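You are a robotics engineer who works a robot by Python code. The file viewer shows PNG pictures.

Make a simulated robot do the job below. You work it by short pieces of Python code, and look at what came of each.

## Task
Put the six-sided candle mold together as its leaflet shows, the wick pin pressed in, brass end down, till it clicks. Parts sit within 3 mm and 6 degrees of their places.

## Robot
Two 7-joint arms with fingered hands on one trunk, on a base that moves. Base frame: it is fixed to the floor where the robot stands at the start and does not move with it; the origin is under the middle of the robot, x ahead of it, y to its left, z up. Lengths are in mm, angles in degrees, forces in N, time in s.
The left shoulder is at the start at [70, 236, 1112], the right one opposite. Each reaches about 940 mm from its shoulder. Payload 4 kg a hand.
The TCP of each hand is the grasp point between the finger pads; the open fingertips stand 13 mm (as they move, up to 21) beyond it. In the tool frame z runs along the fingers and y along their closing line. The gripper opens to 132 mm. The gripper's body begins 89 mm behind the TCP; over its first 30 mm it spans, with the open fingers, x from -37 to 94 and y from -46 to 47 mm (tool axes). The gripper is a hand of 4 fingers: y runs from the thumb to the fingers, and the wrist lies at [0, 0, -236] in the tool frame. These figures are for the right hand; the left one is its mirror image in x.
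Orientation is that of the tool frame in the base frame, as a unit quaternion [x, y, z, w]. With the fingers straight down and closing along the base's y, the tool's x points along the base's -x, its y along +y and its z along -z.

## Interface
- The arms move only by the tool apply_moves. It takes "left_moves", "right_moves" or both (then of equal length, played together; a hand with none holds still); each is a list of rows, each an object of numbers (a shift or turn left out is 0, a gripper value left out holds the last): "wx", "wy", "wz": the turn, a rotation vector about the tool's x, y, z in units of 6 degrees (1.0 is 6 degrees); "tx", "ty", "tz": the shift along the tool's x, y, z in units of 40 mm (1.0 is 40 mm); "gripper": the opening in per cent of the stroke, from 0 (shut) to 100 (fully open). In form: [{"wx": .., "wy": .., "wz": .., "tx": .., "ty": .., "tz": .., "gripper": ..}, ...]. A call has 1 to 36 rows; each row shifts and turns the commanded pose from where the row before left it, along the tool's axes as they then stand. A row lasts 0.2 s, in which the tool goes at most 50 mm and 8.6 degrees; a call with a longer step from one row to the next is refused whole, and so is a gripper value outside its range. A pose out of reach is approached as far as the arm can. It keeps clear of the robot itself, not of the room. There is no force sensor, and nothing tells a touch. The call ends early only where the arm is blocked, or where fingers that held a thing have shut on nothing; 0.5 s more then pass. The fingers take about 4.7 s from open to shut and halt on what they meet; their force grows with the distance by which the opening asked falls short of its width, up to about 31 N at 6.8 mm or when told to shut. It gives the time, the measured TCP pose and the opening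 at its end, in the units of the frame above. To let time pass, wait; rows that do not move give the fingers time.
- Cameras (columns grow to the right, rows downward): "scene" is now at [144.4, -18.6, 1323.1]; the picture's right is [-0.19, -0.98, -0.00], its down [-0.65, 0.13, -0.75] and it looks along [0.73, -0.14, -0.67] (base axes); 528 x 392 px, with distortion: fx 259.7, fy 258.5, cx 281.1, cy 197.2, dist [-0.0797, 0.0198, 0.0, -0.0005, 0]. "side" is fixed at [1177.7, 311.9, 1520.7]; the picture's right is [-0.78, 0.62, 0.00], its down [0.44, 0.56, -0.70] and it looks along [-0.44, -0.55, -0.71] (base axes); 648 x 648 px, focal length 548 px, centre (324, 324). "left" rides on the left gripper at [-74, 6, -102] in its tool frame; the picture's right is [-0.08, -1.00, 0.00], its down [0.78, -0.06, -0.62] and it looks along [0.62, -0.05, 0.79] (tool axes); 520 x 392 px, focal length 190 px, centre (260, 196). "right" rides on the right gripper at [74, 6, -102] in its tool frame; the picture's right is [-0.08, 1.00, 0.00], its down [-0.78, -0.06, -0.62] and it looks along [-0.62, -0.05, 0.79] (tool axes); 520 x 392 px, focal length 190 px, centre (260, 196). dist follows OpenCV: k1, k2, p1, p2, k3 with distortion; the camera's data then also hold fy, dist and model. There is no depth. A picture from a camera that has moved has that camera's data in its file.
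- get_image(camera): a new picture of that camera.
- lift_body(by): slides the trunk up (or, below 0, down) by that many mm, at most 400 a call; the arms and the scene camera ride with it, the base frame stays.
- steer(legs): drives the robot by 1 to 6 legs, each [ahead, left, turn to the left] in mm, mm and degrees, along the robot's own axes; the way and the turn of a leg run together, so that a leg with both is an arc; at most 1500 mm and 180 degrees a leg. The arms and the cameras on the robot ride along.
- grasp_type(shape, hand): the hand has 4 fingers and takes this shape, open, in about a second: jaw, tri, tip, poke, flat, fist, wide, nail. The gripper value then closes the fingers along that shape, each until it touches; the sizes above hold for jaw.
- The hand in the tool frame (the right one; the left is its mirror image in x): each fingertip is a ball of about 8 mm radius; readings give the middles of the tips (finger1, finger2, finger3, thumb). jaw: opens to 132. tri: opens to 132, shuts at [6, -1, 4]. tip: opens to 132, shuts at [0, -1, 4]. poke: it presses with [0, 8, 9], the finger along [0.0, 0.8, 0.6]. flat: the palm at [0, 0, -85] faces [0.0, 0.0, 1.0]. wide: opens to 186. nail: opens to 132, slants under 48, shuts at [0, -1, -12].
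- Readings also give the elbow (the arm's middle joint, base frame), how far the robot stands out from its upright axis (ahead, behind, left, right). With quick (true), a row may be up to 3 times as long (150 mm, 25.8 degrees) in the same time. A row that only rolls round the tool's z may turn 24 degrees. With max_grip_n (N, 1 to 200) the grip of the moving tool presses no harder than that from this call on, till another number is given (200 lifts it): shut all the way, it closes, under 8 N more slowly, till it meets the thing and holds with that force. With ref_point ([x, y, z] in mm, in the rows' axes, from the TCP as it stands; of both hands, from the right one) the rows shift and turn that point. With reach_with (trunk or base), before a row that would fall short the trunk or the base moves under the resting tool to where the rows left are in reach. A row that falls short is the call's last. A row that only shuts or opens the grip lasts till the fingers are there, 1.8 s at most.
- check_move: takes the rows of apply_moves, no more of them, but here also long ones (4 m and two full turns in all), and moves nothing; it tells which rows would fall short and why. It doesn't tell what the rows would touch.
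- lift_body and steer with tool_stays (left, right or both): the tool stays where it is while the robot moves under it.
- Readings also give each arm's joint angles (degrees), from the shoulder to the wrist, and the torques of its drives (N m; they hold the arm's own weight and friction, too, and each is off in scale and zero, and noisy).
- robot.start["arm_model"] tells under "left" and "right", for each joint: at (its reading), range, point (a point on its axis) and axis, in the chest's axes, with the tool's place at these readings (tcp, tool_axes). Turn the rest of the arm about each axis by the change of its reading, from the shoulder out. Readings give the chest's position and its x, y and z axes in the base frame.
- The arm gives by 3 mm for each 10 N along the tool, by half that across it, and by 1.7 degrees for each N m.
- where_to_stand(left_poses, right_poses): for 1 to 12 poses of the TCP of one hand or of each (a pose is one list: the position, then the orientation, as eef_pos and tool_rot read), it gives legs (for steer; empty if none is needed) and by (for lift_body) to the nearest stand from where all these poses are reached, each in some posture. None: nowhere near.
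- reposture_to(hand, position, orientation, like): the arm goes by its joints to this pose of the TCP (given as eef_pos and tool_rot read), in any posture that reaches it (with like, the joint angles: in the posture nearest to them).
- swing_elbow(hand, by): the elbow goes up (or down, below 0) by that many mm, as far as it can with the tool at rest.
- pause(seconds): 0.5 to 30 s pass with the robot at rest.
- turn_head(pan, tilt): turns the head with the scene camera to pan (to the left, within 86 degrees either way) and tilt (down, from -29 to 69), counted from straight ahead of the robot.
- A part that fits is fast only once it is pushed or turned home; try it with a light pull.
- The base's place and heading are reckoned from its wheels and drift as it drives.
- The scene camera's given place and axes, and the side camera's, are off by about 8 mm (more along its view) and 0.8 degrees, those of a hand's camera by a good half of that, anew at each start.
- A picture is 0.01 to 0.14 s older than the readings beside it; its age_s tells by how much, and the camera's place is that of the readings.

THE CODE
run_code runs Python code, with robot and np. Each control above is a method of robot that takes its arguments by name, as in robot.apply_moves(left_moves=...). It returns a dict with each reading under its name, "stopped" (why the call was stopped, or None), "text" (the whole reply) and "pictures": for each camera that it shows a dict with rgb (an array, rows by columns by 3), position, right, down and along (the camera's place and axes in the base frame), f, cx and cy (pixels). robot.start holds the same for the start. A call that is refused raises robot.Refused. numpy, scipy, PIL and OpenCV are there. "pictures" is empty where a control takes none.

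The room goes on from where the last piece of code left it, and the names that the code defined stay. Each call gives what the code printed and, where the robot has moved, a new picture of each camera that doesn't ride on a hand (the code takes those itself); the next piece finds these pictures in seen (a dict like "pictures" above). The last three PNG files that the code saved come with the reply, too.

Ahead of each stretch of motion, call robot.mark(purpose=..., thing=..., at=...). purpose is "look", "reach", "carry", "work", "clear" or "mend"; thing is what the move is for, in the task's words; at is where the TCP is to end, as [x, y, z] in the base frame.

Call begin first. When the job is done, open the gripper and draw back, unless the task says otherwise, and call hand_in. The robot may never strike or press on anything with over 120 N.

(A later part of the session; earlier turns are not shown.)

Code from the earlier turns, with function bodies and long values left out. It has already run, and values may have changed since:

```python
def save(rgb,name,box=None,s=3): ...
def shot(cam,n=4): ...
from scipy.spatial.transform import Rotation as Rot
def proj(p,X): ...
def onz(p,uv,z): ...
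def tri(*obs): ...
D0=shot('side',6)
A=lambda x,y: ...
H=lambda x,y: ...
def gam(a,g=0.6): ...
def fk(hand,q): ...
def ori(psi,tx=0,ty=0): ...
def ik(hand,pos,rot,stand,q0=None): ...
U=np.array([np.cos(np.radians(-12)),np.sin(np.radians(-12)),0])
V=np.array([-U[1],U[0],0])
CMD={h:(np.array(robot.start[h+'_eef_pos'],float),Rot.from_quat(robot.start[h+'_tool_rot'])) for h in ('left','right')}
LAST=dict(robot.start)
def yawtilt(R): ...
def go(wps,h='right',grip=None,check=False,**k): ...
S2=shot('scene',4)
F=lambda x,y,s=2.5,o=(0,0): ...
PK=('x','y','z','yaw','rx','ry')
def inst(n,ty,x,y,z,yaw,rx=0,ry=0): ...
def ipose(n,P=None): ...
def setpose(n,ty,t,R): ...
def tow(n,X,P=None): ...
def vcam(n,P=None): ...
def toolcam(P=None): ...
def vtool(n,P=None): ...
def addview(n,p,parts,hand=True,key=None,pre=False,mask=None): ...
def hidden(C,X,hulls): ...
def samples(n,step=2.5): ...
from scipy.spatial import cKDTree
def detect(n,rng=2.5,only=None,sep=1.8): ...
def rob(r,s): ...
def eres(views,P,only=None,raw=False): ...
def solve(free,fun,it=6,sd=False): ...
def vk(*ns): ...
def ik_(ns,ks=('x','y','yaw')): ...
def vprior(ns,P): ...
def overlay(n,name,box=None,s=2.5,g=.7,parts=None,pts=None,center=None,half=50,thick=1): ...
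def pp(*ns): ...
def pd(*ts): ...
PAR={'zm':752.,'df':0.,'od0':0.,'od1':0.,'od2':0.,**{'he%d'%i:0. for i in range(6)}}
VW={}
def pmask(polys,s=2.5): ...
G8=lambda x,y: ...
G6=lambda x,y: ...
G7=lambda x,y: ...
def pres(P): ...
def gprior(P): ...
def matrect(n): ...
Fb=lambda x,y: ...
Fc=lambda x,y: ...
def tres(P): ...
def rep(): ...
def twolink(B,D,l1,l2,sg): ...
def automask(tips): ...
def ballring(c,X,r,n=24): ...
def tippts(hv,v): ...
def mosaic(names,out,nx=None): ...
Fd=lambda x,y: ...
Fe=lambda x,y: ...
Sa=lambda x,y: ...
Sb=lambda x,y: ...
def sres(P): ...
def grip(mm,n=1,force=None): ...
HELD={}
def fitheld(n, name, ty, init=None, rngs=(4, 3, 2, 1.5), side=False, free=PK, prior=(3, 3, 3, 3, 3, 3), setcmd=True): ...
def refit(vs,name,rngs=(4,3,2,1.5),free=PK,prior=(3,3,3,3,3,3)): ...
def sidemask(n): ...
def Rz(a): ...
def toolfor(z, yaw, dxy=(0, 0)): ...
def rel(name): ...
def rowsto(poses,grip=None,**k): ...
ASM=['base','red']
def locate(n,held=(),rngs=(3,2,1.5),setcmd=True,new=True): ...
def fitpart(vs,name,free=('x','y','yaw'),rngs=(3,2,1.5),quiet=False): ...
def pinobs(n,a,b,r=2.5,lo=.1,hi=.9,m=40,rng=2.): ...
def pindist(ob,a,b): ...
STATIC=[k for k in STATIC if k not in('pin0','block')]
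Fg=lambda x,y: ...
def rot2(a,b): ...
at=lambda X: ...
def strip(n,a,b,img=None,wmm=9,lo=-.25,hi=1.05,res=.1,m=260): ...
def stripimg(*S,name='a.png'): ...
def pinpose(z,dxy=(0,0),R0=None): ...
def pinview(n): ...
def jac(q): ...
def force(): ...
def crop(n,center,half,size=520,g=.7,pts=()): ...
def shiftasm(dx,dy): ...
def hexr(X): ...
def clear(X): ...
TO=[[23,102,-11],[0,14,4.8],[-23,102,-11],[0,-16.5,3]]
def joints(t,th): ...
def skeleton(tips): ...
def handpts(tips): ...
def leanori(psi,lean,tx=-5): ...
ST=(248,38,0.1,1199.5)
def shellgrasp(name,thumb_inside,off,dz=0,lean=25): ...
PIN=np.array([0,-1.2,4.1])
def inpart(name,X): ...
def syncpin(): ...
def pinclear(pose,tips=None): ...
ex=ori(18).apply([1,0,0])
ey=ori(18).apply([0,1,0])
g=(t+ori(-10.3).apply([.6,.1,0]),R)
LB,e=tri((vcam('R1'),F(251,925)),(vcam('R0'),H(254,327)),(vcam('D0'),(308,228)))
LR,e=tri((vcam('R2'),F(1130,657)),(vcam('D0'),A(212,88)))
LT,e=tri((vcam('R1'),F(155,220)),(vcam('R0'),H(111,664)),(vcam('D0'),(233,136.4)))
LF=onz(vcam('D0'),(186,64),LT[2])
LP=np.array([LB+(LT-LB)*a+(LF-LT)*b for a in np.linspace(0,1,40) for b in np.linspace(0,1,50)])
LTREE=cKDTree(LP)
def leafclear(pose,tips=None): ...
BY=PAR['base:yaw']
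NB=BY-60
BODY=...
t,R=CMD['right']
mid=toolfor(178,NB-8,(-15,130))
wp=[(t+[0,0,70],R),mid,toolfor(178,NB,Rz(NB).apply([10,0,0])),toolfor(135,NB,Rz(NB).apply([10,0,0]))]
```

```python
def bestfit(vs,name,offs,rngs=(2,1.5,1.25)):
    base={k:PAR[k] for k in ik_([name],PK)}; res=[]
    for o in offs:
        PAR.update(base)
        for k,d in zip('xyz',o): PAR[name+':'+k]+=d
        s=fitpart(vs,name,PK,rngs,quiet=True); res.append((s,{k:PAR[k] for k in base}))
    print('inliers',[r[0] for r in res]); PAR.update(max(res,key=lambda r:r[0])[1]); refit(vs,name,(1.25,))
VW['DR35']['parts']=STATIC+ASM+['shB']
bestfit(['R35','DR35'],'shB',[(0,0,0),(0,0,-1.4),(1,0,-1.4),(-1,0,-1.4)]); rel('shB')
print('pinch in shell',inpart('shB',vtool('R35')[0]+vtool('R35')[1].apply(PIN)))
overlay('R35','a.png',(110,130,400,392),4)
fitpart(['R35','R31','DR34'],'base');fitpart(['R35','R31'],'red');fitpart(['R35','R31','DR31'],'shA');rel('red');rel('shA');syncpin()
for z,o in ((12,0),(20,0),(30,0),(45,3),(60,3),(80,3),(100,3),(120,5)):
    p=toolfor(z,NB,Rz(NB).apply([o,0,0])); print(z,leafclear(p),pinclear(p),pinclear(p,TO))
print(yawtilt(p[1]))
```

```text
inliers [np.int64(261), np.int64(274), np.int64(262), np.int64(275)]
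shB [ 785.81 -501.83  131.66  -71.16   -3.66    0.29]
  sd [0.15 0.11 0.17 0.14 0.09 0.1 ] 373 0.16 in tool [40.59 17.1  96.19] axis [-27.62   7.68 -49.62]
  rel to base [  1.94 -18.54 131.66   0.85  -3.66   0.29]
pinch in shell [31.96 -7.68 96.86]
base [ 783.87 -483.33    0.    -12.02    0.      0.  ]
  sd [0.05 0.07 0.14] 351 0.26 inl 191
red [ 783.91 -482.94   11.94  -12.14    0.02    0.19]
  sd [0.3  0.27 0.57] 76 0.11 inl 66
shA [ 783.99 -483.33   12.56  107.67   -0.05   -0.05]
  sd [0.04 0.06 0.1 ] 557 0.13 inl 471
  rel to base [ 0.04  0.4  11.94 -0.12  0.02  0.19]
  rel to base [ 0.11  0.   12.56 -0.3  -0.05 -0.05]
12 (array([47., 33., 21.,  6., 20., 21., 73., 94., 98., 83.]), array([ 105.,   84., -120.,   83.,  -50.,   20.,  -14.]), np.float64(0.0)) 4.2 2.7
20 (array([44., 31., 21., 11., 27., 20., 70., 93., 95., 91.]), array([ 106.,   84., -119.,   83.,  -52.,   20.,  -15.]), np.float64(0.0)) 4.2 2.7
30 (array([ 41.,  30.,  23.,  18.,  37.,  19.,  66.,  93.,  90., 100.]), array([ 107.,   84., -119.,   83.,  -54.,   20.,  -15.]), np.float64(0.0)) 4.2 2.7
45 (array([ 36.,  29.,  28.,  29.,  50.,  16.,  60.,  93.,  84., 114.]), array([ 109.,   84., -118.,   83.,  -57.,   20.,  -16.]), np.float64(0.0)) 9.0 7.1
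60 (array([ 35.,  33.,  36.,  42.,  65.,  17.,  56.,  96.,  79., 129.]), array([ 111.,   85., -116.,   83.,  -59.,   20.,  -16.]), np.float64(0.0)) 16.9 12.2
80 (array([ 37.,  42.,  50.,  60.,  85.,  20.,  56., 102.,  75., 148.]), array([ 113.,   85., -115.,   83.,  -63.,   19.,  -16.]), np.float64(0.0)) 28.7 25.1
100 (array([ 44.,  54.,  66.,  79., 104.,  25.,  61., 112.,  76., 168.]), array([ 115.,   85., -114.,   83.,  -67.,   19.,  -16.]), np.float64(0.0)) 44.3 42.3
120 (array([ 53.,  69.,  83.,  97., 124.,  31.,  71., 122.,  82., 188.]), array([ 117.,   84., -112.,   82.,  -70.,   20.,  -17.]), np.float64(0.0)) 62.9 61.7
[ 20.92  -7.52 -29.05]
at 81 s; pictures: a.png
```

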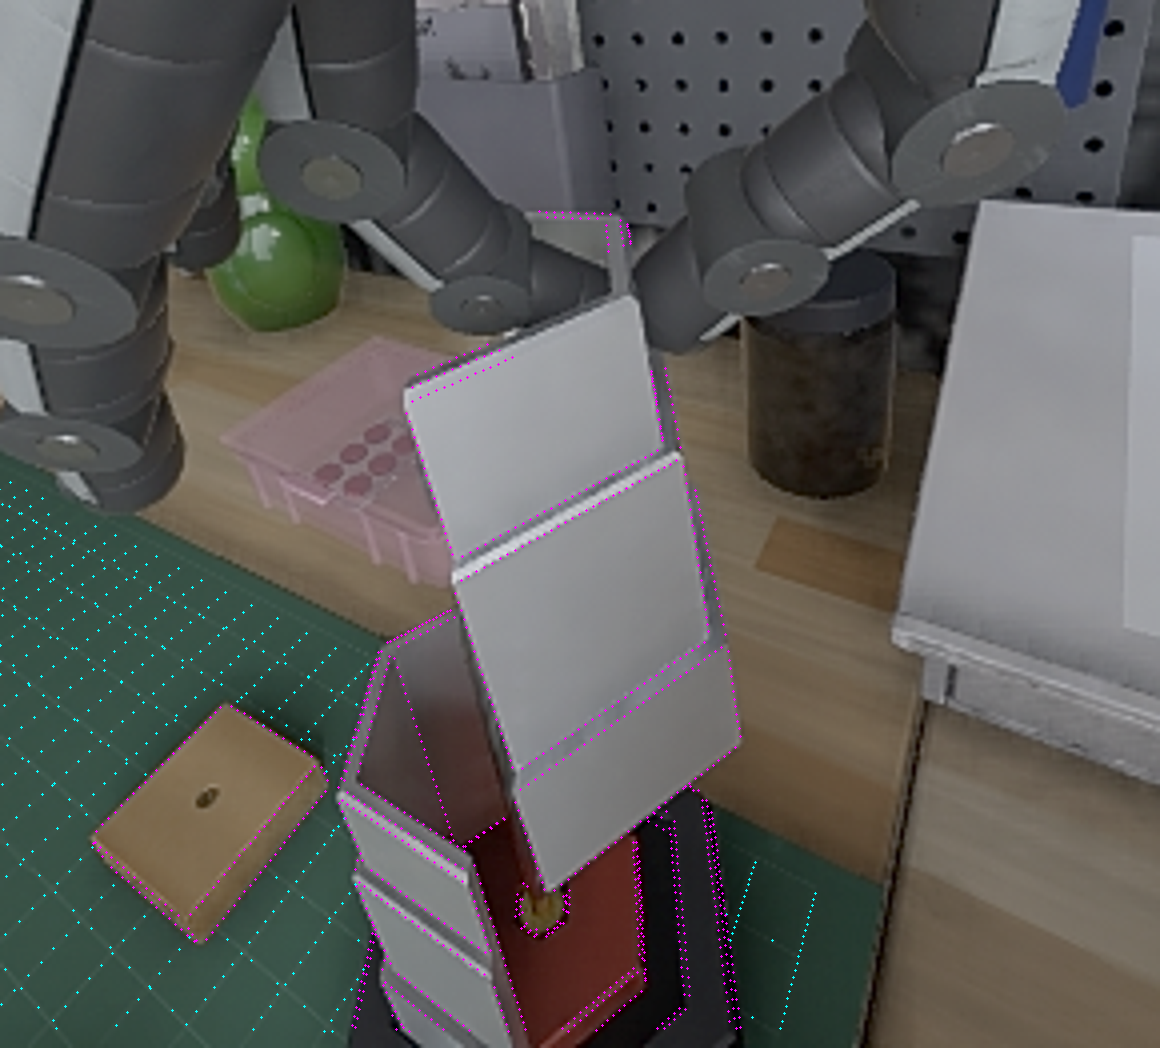

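```python
BY=PAR['base:yaw'];NB=BY-60.1
CMD['right']=vtool('R35')
r=go([toolfor(112,NB,Rz(NB).apply([7,0,0])),toolfor(38,NB,Rz(NB).apply([3,0,0]))],v=18,w=2.5,blend=10)
fitheld('R36','shB','sh',side=True,setcmd=False,rngs=(3,2,1.5)); rel('shB')
print('pinch in shell',inpart('shB',vtool('R36')[0]+vtool('R36')[1].apply(PIN)))
overlay('R36','a.png',(110,130,400,392),4)
print(leafclear(toolfor(12.5,NB)))
```

```text
t 83.7 stopped None right pos [ 784.6 -517.   887.8] yaw/tilt [ 20.82  -7.7  -28.62] err [-0.59  2.01  0.4 ] [0.02 0.45 0.07] gap 0.2
  q [113.9, 84.7, -122.9, 84.1, -55.6, 19.6, -14.6] tq [13.25, -6.59, 10.61, -0.81, 1.21, 0.25, 0.06] elbow [377.2, -542.3, 1208.0] chest [246.6, 36.3, 1199.1]
  tips [[23.2, 77.8, 3.5], [0.2, 6.3, 5.2], [-22.9, 79.9, 2.9], [0.3, -9.2, 3.6]]
R36 true [ 784.62 -517.06  887.26] [ 20.73  -7.66 -28.7 ] true-cmd [-0.56  1.95 -0.14] [ 0.01  0.38 -0.03] corr [-0.    0.75  0.56  0.02  0.08 -0.03] 973 0.18
shB [ 783.47 -484.65   37.31  -72.52   -0.38    0.78]
  sd [0.16 0.11 0.19 0.15 0.09 0.11] 341 0.14 in tool [41.07 16.66 96.5 ] axis [-28.02   7.91 -49.34]
  rel to base [-0.41 -1.31 37.31 -0.5  -0.38  0.78]
pinch in shell [32.06 -8.08 97.22]
(array([45., 32., 19.,  4., 19., 19., 72., 93., 97., 83.]), array([ 105.,   84., -120.,   83.,  -50.,   21.,  -15.]), np.float64(0.0))
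at 84 s; pictures: scene, side, a.png
```

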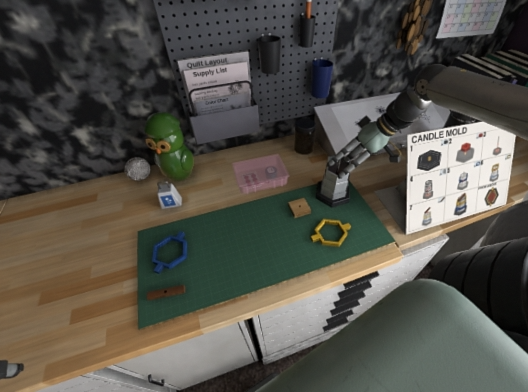

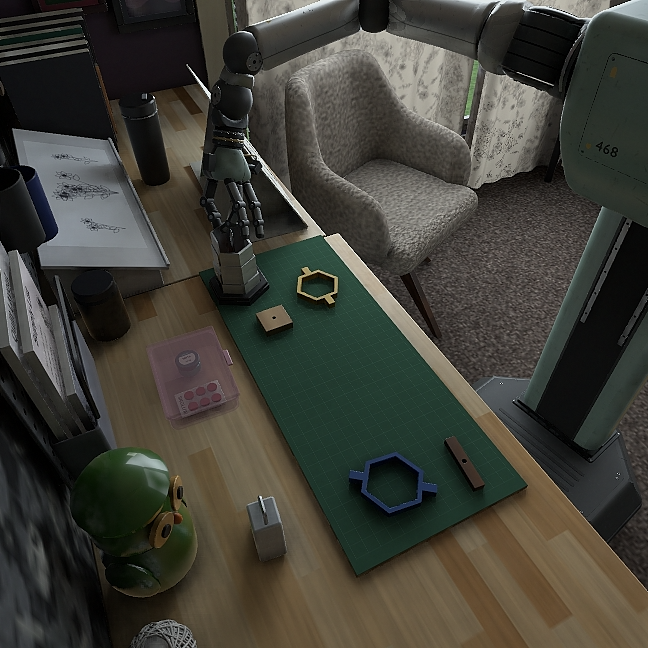

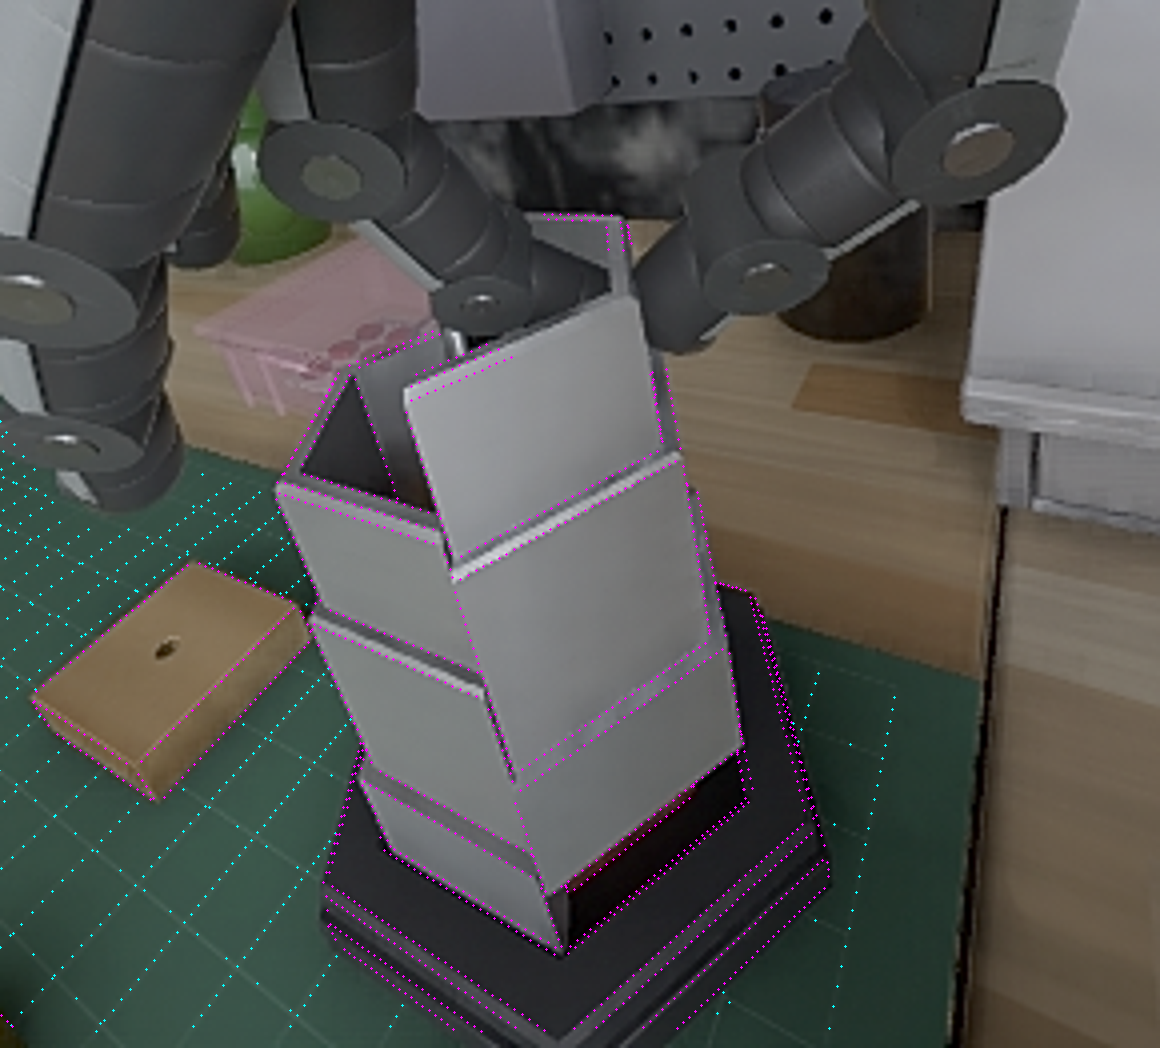

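```python
def toolfor(z,yaw,dxy=(0,0),tilt=(0,0)):
    R=Rot.from_rotvec(np.radians([tilt[0],tilt[1],0]))*Rz(yaw)*HELD['R'].inv(); return ipose('base')[0]+[dxy[0],dxy[1],z]-R.apply(HELD['t']),R
CMD['right']=vtool('R36')
r=go([toolfor(29,NB,(.15,-.7),(0,.3)),toolfor(22,NB,(.1,-.55),(0,.3))],v=5,w=1,blend=2)
fitheld('R37','shB','sh',side=True,setcmd=False,rngs=(2,1.5)); rel('shB');print(pinclear(vtool('R37')),leafclear(vtool('R37'))[0])
sv=dict(PAR);fitpart(['R37','DR37'],'shA',PK);PAR.update(sv)
```

```text
t 85.0 stopped None right pos [ 784.8 -516.5  873.2] yaw/tilt [ 21.38  -8.01 -29.49] err [0.29 0.46 1.46] [ 0.24 -0.13  0.14] gap 0.2
  q [111.6, 84.5, -123.6, 83.5, -52.1, 20.7, -14.9] tq [13.39, -6.76, 10.24, -1.27, 1.21, 0.39, 0.06] elbow [375.8, -540.1, 1200.6] chest [246.6, 36.2, 1199.1]
  tips [[23.2, 77.8, 3.5], [0.2, 6.3, 5.2], [-22.9, 79.9, 2.9], [0.3, -9.2, 3.6]]
R37 true [ 784.67 -517.09  872.26] [ 21.34  -7.98 -29.42] true-cmd [ 0.15 -0.13  0.52] [ 0.19 -0.08  0.11] corr [-0.59  0.65  1.19 -0.    0.09 -0.11] 982 0.19
shB [ 783.78 -484.3    22.76  -71.97   -0.08    0.27]
  sd [0.15 0.1  0.19 0.14 0.09 0.11] 331 0.12 in tool [41.52 16.25 96.03] axis [-28.13   8.14 -49.22]
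  rel to base [-0.09 -0.97 22.76  0.05 -0.08  0.27]
5.0 [42. 29. 19. 10. 28. 18. 69. 92. 93. 92.]
shA [ 784.24 -482.72   11.99  107.79    0.18    0.03]
  sd [0.16 0.3  0.24 0.12 0.18 0.12] 232 0.07 inl 224
at 85 s; pictures: scene, side
```

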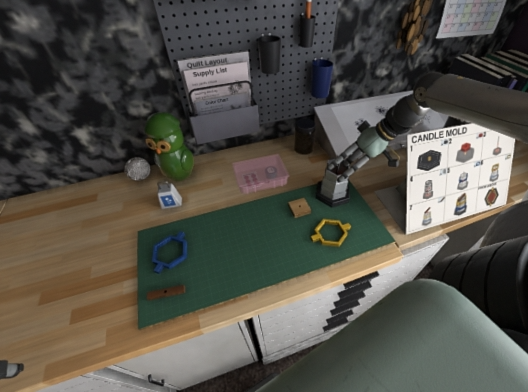

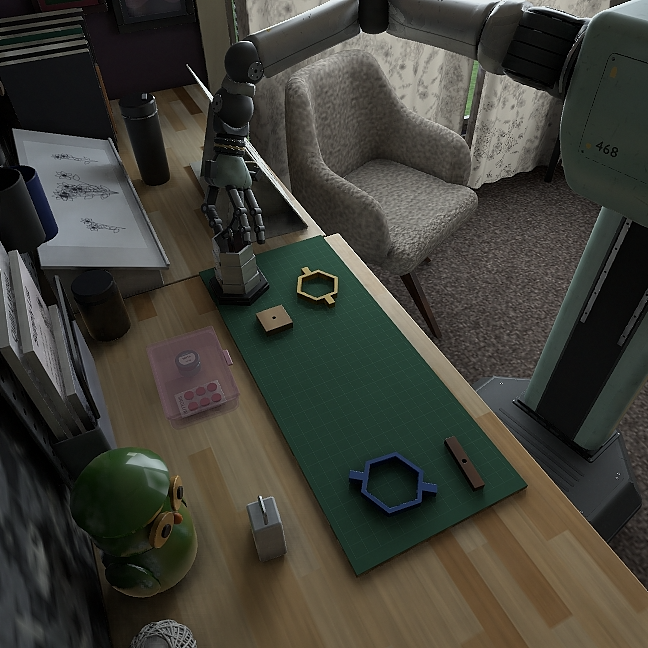

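```python
t,R=CMD['right']
r=rowsto([(t+[0,y,-z],R) for y,z in ((.4,.5),(.6,2),(.6,4),(.6,6),(.6,8),(.6,9.6),(.6,10.4))])
fitheld('R38','shB','sh',side=True,setcmd=False,rngs=(2,1.5)); rel('shB');print(pinclear(vtool('R38')),pinclear(vtool('R38'),TO),leafclear(vtool('R38'))[0])
sv=dict(PAR);fitpart(['R38','DR38'],'shA',PK);PAR.update(sv)
overlay('R38','a.png',(110,130,400,392),4)
```

```text
t 86.7 stopped None right pos [ 784.  -516.2  863.2] yaw/tilt [ 21.49  -7.98 -29.49] err [-0.51  0.16  1.86] [ 0.21 -0.14  0.25] gap 0.2
  q [110.0, 84.3, -124.0, 83.4, -50.0, 20.7, -14.6] tq [13.61, -5.55, 10.22, -0.72, 1.2, 0.27, 0.05] elbow [376.8, -540.4, 1202.9] chest [246.6, 36.3, 1199.1]
  tips [[23.2, 77.8, 3.5], [0.2, 6.3, 5.2], [-22.9, 79.9, 2.9], [0.3, -9.2, 3.6]]
R38 true [ 784.27 -516.33  862.01] [ 21.34  -7.92 -29.49] true-cmd [-0.24  0.04  0.67] [ 0.16 -0.16  0.1 ] corr [ 0.83 -0.33 -0.48  0.05  0.04 -0.09] 1013 0.19
shB [ 784.42 -483.29   12.3   -72.05   -0.02   -0.08]
  sd [0.2  0.15 0.21 0.22 0.12 0.16] 247 0.15 in tool [40.79 16.19 96.66] axis [-27.91   8.14 -49.39]
  rel to base [ 0.55  0.05 12.3  -0.03 -0.02 -0.08]
4.6 3.1 [46. 32. 19.  4. 19. 20. 73. 93. 97. 82.]
shA [ 784.2  -482.64   12.05  107.65    0.06    0.09]
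  sd [0.18 0.36 0.28 0.29 0.3  0.17] 178 0.09 inl 172
at 87 s; pictures: scene, side, a.png
```

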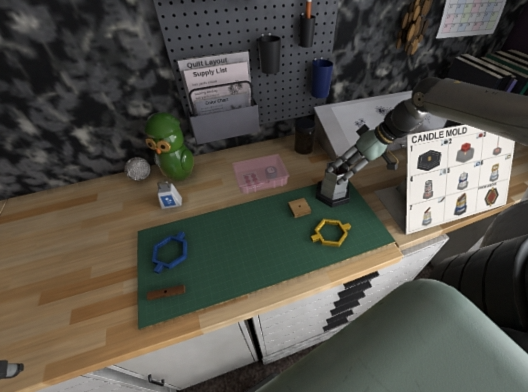

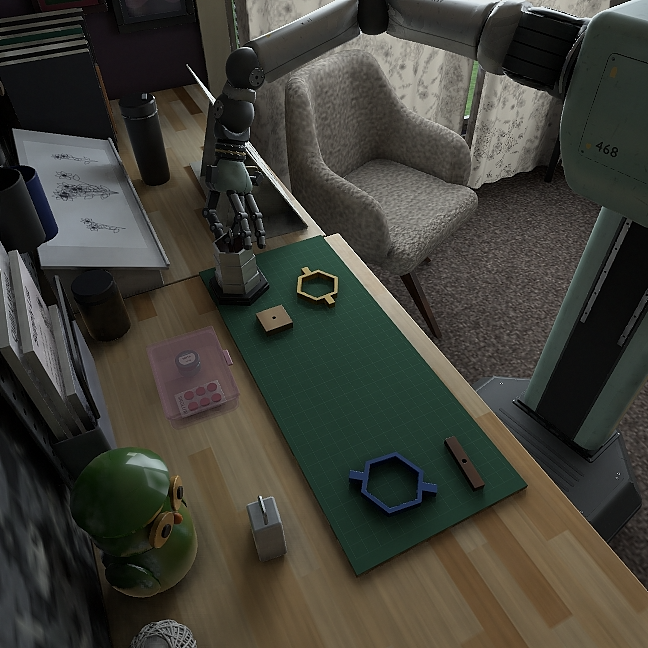

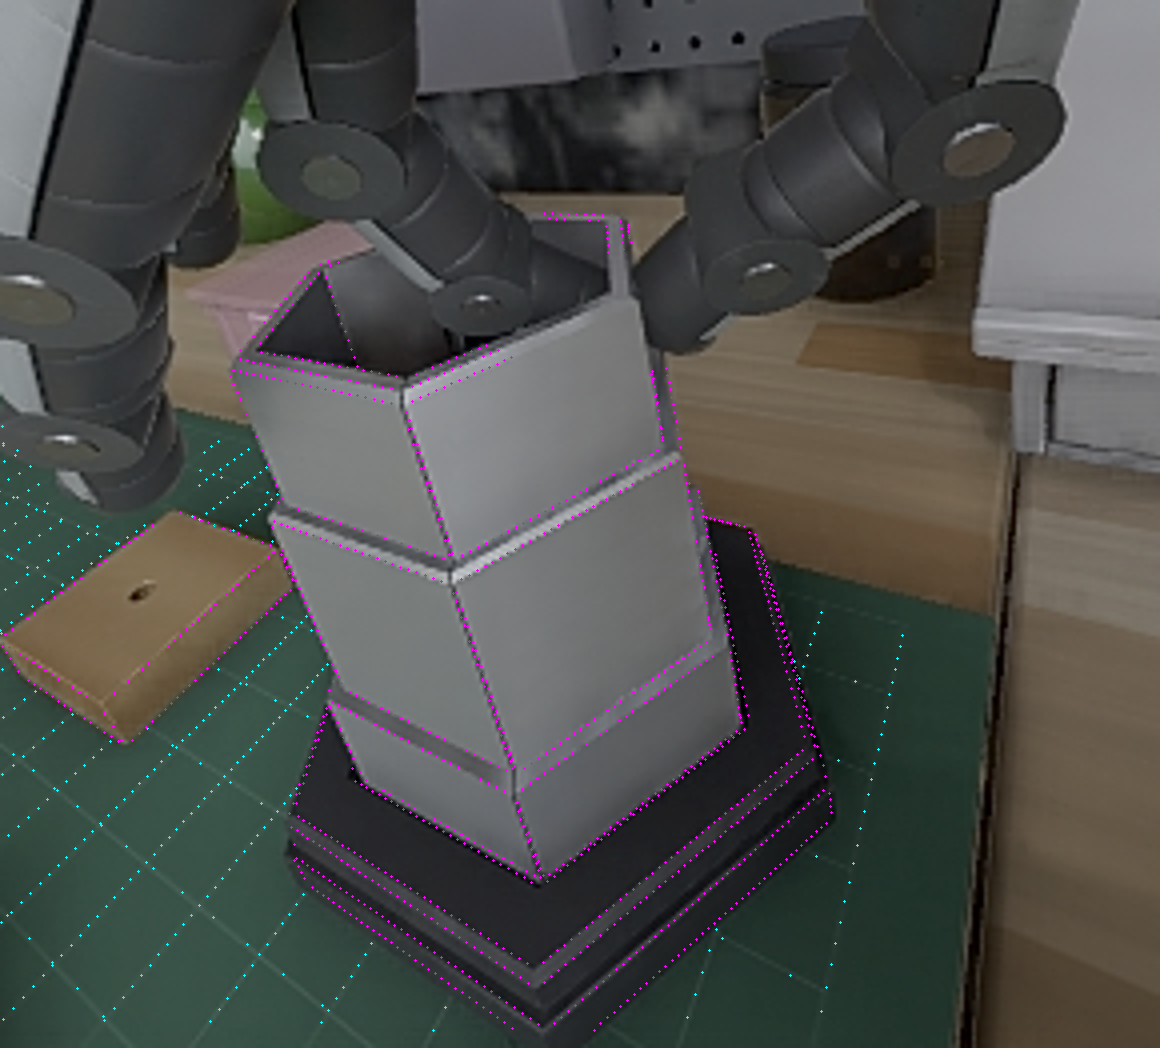

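```python
t,R=CMD['right']
robot.mark(purpose="clear",thing="second shell half of the candle mold",at=[float(x) for x in t+5*ex+[0,0,70]])
ps=[(t+a*ex+b*ey+[0,0,z],R) for a,b,z in ((0,0,.1),(0,0,.2),(0,0,.4),(0,0,.6),(0.3,0,1.2),(.6,0,3),(1,0,7),(2,0,14),(3,0,26),(4,0,45),(5,2,62),(5,4,70))]
r=rowsto(ps,grip=13)
ASM.append('shB')
t,R=locate('R39',setcmd=False); addview('DR39',shot('side',4),STATIC+ASM,hand=False,key='D',mask=sidemask('R39'))
for k in ('shA','shB'): fitpart(['R39','DR39'],k,PK,(2,1.5));rel(k)
overlay('R39','a.png',(110,130,400,392),4)
RP=np.array([0,-.2,5.])
def ringgrasp(name,psi,dz=0,lean=28,h=10.5):
    R=leanori(psi,lean,-1.4); return ipose(name)[0]+[0,0,h+dz]-R.apply(RP),R
psB=PAR['blue0:yaw']-150
for nm,p in [('pick',ringgrasp('blue0',psB)),('pickhi',ringgrasp('blue0',psB,120)),('hi',ringgrasp('base',-42,170)),('seat',ringgrasp('base',-42,42))]:
    q,e,el=ik('right',*p,ST,[107,60,-125,90,-60,10,60]); print(nm,q.round(0),round(e,1),el.round(0))
CMD['right']=vtool('R39')
go([(t+[-10,120,10],leanori(10,28,-4)),ringgrasp('blue0',psB,110),ringgrasp('blue0',psB,35)],check=True,blend=60)
```

```text
t 90.4 stopped None right pos [ 777.7 -513.5  933. ] yaw/tilt [ 21.49  -7.98 -29.49] err [-0.82  0.6   1.66] [ 0.21 -0.14  0.25] gap 14.3
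  q [116.5, 86.8, -116.6, 85.6, -64.4, 19.0, -16.1] tq [12.52, -7.84, 9.82, -0.78, 0.78, 0.28, 0.01] elbow [363.7, -544.3, 1206.6] chest [246.3, 36.5, 1199.1]
  tips [[22.7, 102.6, -11.7], [0.4, 14.4, 5.3], [-22.8, 100.5, -11.2], [0.3, -15.8, 2.7]]
R39 true [ 777.49 -514.44  932.09] [ 21.33  -7.93 -29.45] true-cmd [-1.03 -0.33  0.75] [ 0.15 -0.12  0.09] corr [-0.22  1.38  0.27  0.03  0.09 -0.1 ] 995 0.19
shA [ 784.24 -482.74   12.35  107.64    0.19   -0.04]
  sd [0.18 0.36 0.23 0.18 0.25 0.11] 278 0.09 inl 250
  rel to base [ 0.36  0.6  12.35 -0.34  0.19 -0.04]
shB [ 784.46 -483.29   12.4   -72.06   -0.03   -0.08]
  sd [0.24 0.17 0.29 0.17 0.12 0.16] 299 0.12 inl 247
  rel to base [ 0.58  0.04 12.4  -0.04 -0.03 -0.08]
pick [  89.   -3. -118.   78.  -67.  -23.  102.] 0.0 [ 659. -147. 1179.]
pickhi [ 104.   -1. -114.   88.  -73.  -12.  108.] 0.0 [ 654. -159. 1270.]
hi [ 120.   75. -123.  108.  -74.  -20.   71.] 0.0 [ 423. -525. 1244.]
seat [ 105.   71. -131.  103.  -52.  -27.   68.] 0.0 [ 450. -517. 1216.]
17 every row is in reach
right fingertips at the last pose, as now bent (base frame): [[853.0, 159.0, 800.0], [852.0, 67.0, 794.0], [892.0, 145.0, 821.0], [842.0, 39.0, 795.0]]
at 90 s; pictures: scene, side, a.png
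```

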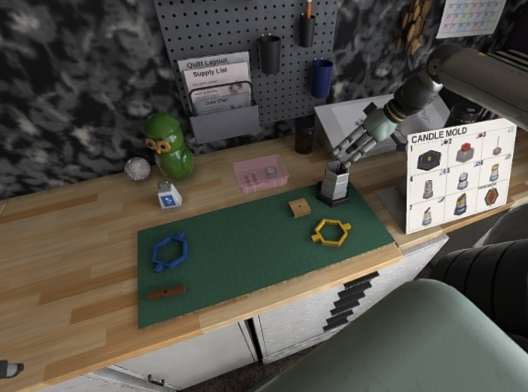

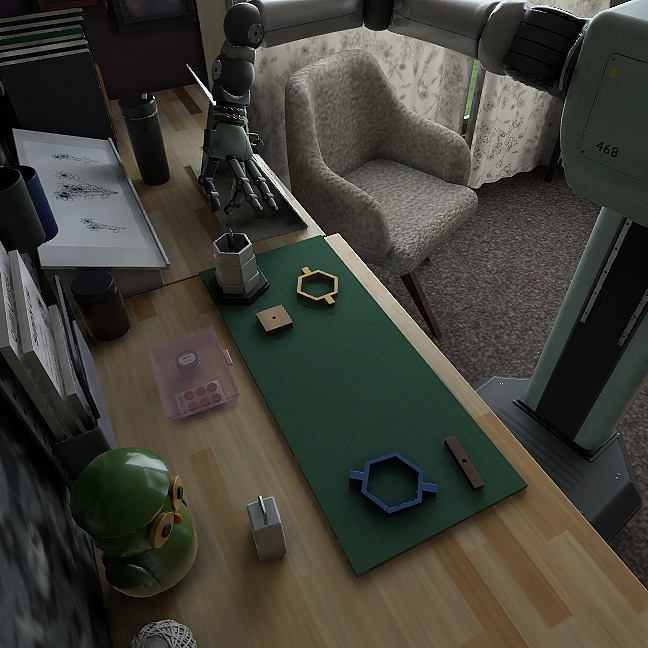

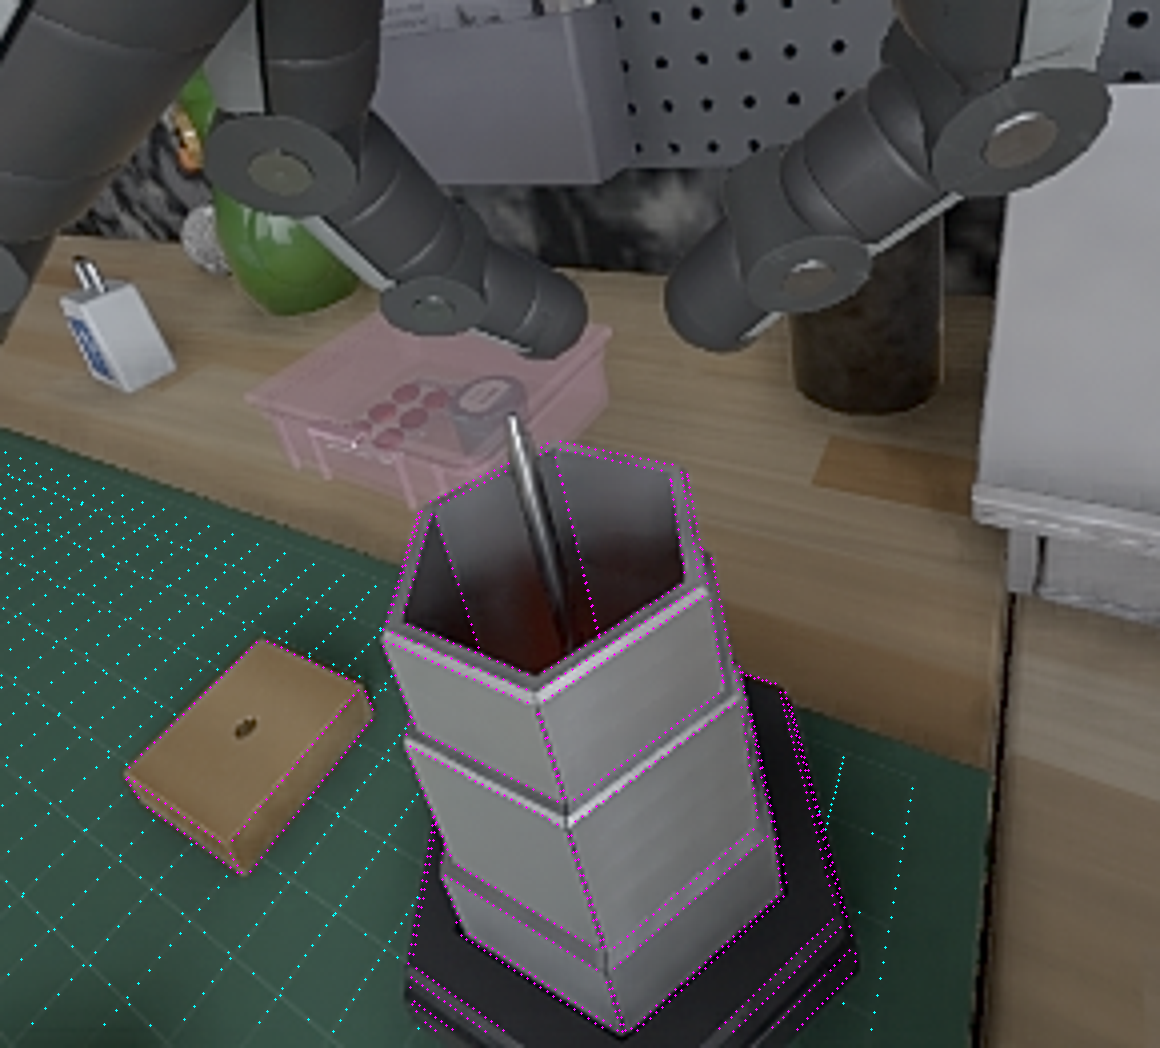

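```python
robot.mark(purpose="reach",thing="blue ring of the candle mold",at=[float(x) for x in ringgrasp('blue0',psB)[0]])
t,R=CMD['right']
r=go([(t+[-10,120,12],leanori(10,28,-4)),ringgrasp('blue0',psB,110),ringgrasp('blue0',psB,24)],blend=60,grip=106,v=42)
t,R=locate('R40',setcmd=False); overlay('R40','a.png')
for n in ['R32','R33']: detect(n,2,only=['blue0'])
vs=['R40','R32','R33','R4','R5','D0']
for rng in (2,1.5,1.25):
    for n in vs: detect(n,rng,only=['blue0'])
    solve([k for k in PAR if k.startswith('blue.')]+ik_(['blue0']),lambda P:eres(vs,P,only=['blue0']))
pd('blue');pp('blue0');fitpart(['R40'],'blue0')
print('pinch - ring',t+R.apply(RP)-ipose('blue0')[0])
```

```text
t 95.0 stopped None right pos [845.   54.4 787.6] yaw/tilt [-18.5   -0.98 -28.33] err [ 0.78 -0.   -0.14] [-0.33 -0.23  0.03] gap 104.4
  q [93.5, -3.5, -119.4, 81.6, -67.4, -20.1, 105.8] tq [23.66, 1.52, 7.3, -1.86, -0.1, -0.56, 0.0] elbow [658.2, -148.7, 1206.1] chest [247.4, 40.7, 1198.8]
  tips [[22.7, 102.6, -11.7], [-0.2, 61.5, 4.7], [-22.8, 100.5, -11.2], [0.2, -61.6, 3.4]]
R40 true [846.01  53.67 786.55] [-18.6   -0.93 -28.13] true-cmd [ 1.78 -0.73 -1.19] [-0.31 -0.03 -0.07] corr [ 0.96  0.52 -0.55 -0.    0.09 -0.06] 1674 0.2
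blue {'ai': 37.71, 'ao': 44.91, 'h': 13.93, 'L': 66.91, 'w': 6.51, 'c': 1.01, 'cb': 1.0}
blue0 [846.4   53.52   0.   130.88   0.     0.  ]
blue0 [846.4   53.5    0.   130.87   0.     0.  ]
  sd [0.03 0.04 0.05] 580 0.12 inl 500
pinch - ring [ 1.8  -0.7  33.31]
at 95 s; pictures: scene, side, a.png
```

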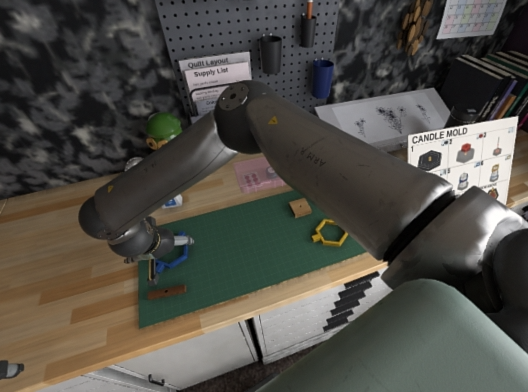

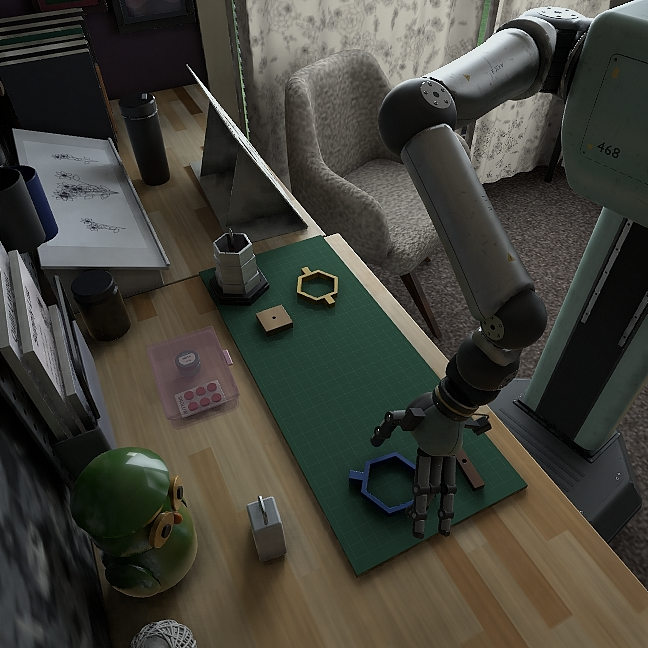

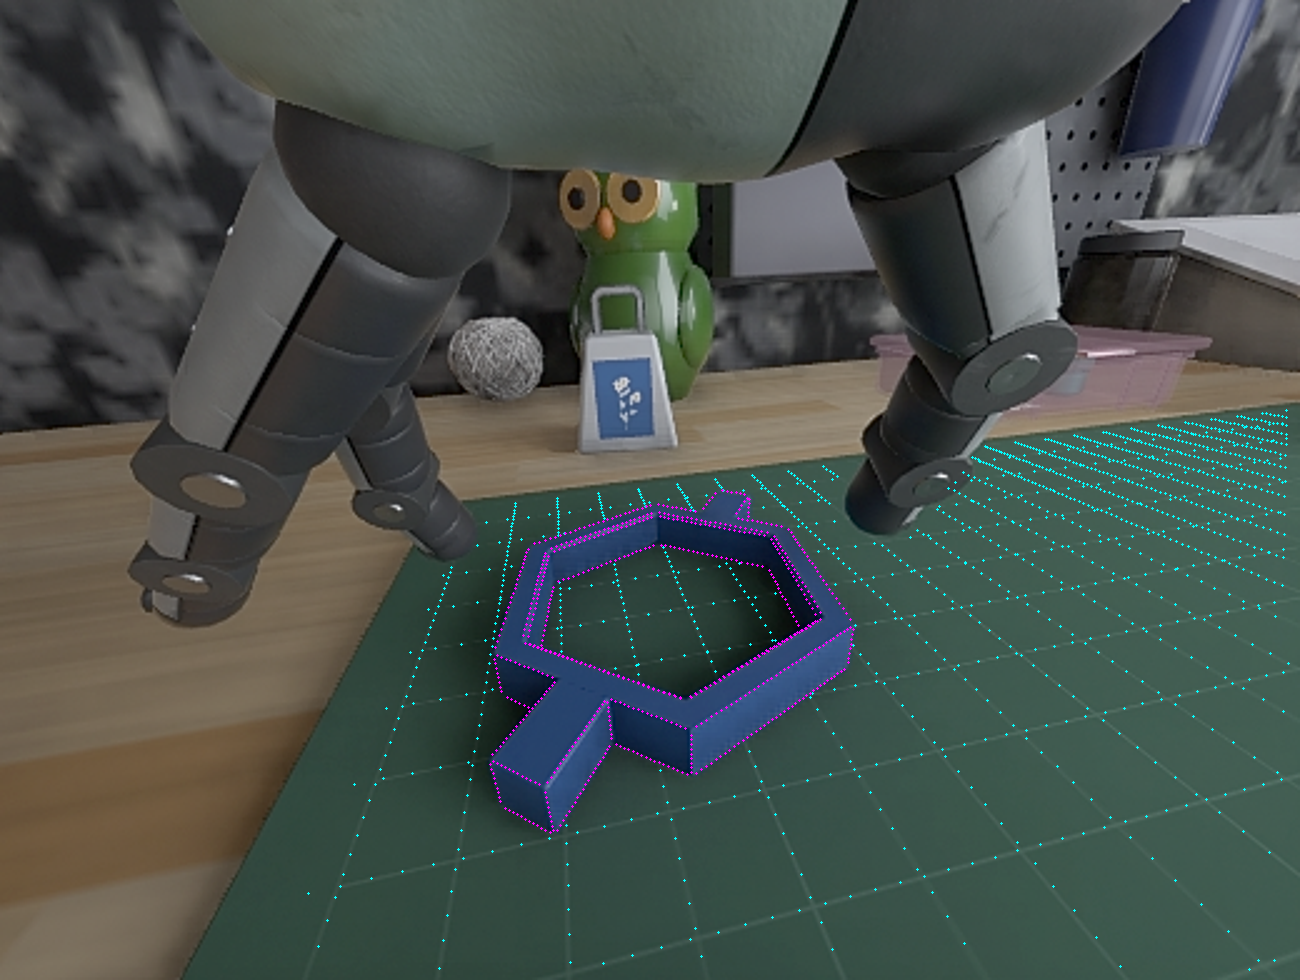

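```python
CMD['right']=vtool('R40'); psB=PAR['blue0:yaw']-150
r=go([ringgrasp('blue0',psB,0,h=10.6)],v=12)
t,R=locate('R41',setcmd=False); print('pinch - ring',ori(psB).inv().apply(t+R.apply(RP)-ipose('blue0')[0]))
overlay('R41','a.png',(40,130,400,330),4)
```

```text
t 96.1 stopped None right pos [843.4  55.4 765.4] yaw/tilt [-18.6   -1.5  -27.79] err [-0.8   1.06  1.56] [ 0.35  0.11 -0.12] gap 104.4
  q [91.0, -3.9, -120.4, 79.7, -65.4, -21.4, 104.8] tq [23.36, 0.36, 7.15, -1.52, -0.2, -0.36, 0.1] elbow [659.8, -147.7, 1191.3] chest [247.3, 40.6, 1198.8]
  tips [[22.7, 102.6, -11.7], [-0.2, 61.5, 4.7], [-22.8, 100.5, -11.2], [0.2, -61.6, 3.4]]
R41 true [844.5   55.15 764.18] [-18.66  -1.36 -27.74] true-cmd [0.3  0.8  0.33] [ 0.23  0.2  -0.18] corr [ 1.11  0.38  0.2   0.07  0.09 -0.08] 1420 0.16
pinch - ring [  0.     0.86 -10.92]
at 96 s; pictures: scene, side, a.png
```

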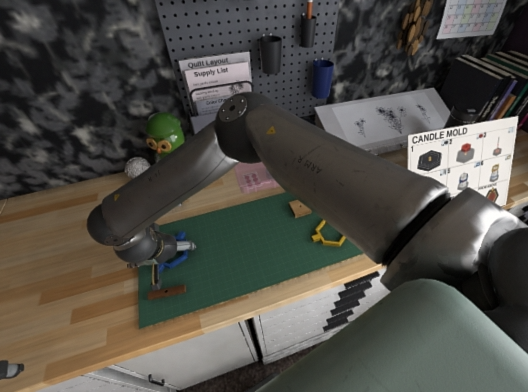

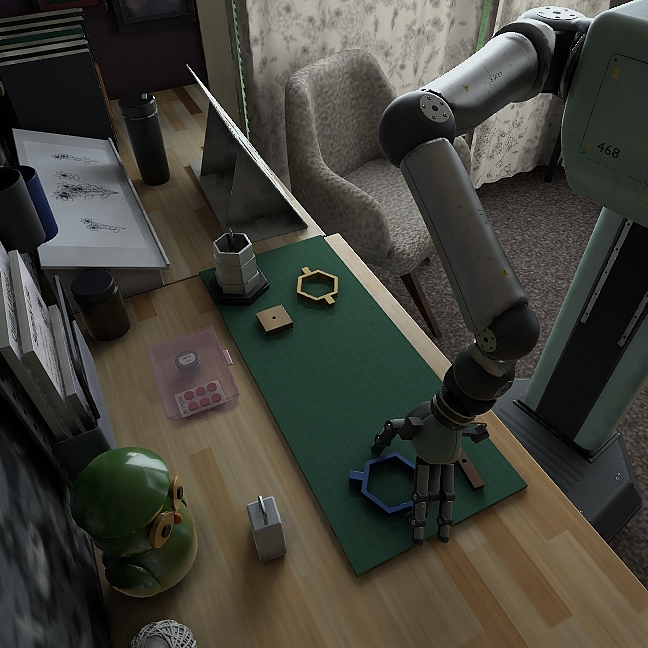

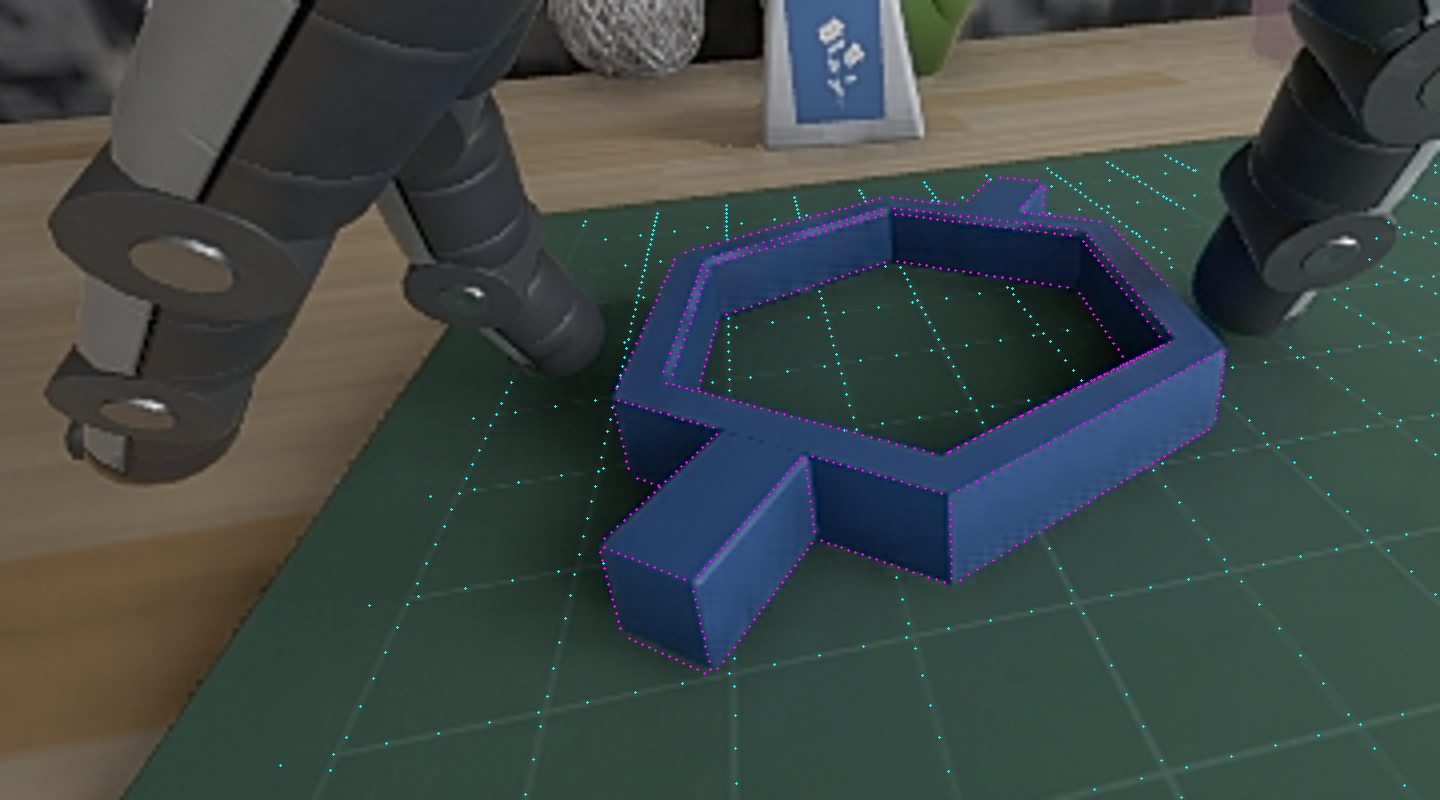

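```python
t,R=CMD['right']; t=t+ori(psB).apply([0,-.7,0.2])
r=rowsto([(t,R),(t,R)],grip={1:83},max_grip_n=12)
STATIC.remove('blue0')
fitheld('R42','blue','blue',ipose('blue0'),side=True,setcmd=False)
MC=(ipose('shA')[0]+ipose('shB')[0])/2-ipose('base')[0]; MY=(PAR['shA:yaw']+PAR['shB:yaw']+180)/2; print(MC,MY)
robot.mark(purpose="carry",thing="blue ring of the candle mold",at=[float(x) for x in toolfor(42,MY)[0]])
wp=[(t+[0,0,70],R),toolfor(175,MY+5,(0,150)),toolfor(175,MY,MC),toolfor(135,MY,MC)]
go(wp,v=34,w=4,blend=22,check=True)
overlay('R42','a.png',(40,130,400,330),4)
```

```text
t 98.0 stopped None right pos [842.7  55.9 765.1] yaw/tilt [-18.63  -1.39 -27.81] err [-1.27  2.22  1.46] [ 0.24  0.13 -0.15] gap 82.8
  q [91.0, -3.8, -120.4, 79.8, -65.4, -21.4, 104.8] tq [22.91, 0.56, 7.12, -2.14, -0.05, -0.47, 0.02] elbow [658.8, -146.8, 1187.5] chest [247.2, 40.6, 1198.8]
  tips [[22.6, 93.7, -6.0], [-0.3, 47.6, 5.2], [-23.3, 91.1, -3.6], [0.0, -53.1, 4.0]]
R42 true [844.    54.32 764.42] [-18.66  -1.34 -27.71] true-cmd [0.02 0.63 0.78] [ 0.22  0.23 -0.18] corr [ 2.04 -0.34  0.79  0.04  0.11 -0.  ] 886 0.19
blue [845.61  51.53   0.05 131.01   0.01   0.05]
  sd [0.09 0.06 0.06 0.07 0.07 0.07] 633 0.1 in tool [ 5.06 -2.49 14.84] axis [-26.7    1.38 -50.71]
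[ 0.47  0.32 12.37] 107.78886431725527
21 every row is in reach
right fingertips at the last pose, as now bent (base frame): [[828.0, -395.0, 894.0], [817.0, -445.0, 894.0], [858.0, -425.0, 913.0], [749.0, -520.0, 892.0]]
at 98 s; pictures: scene, side, a.png
```

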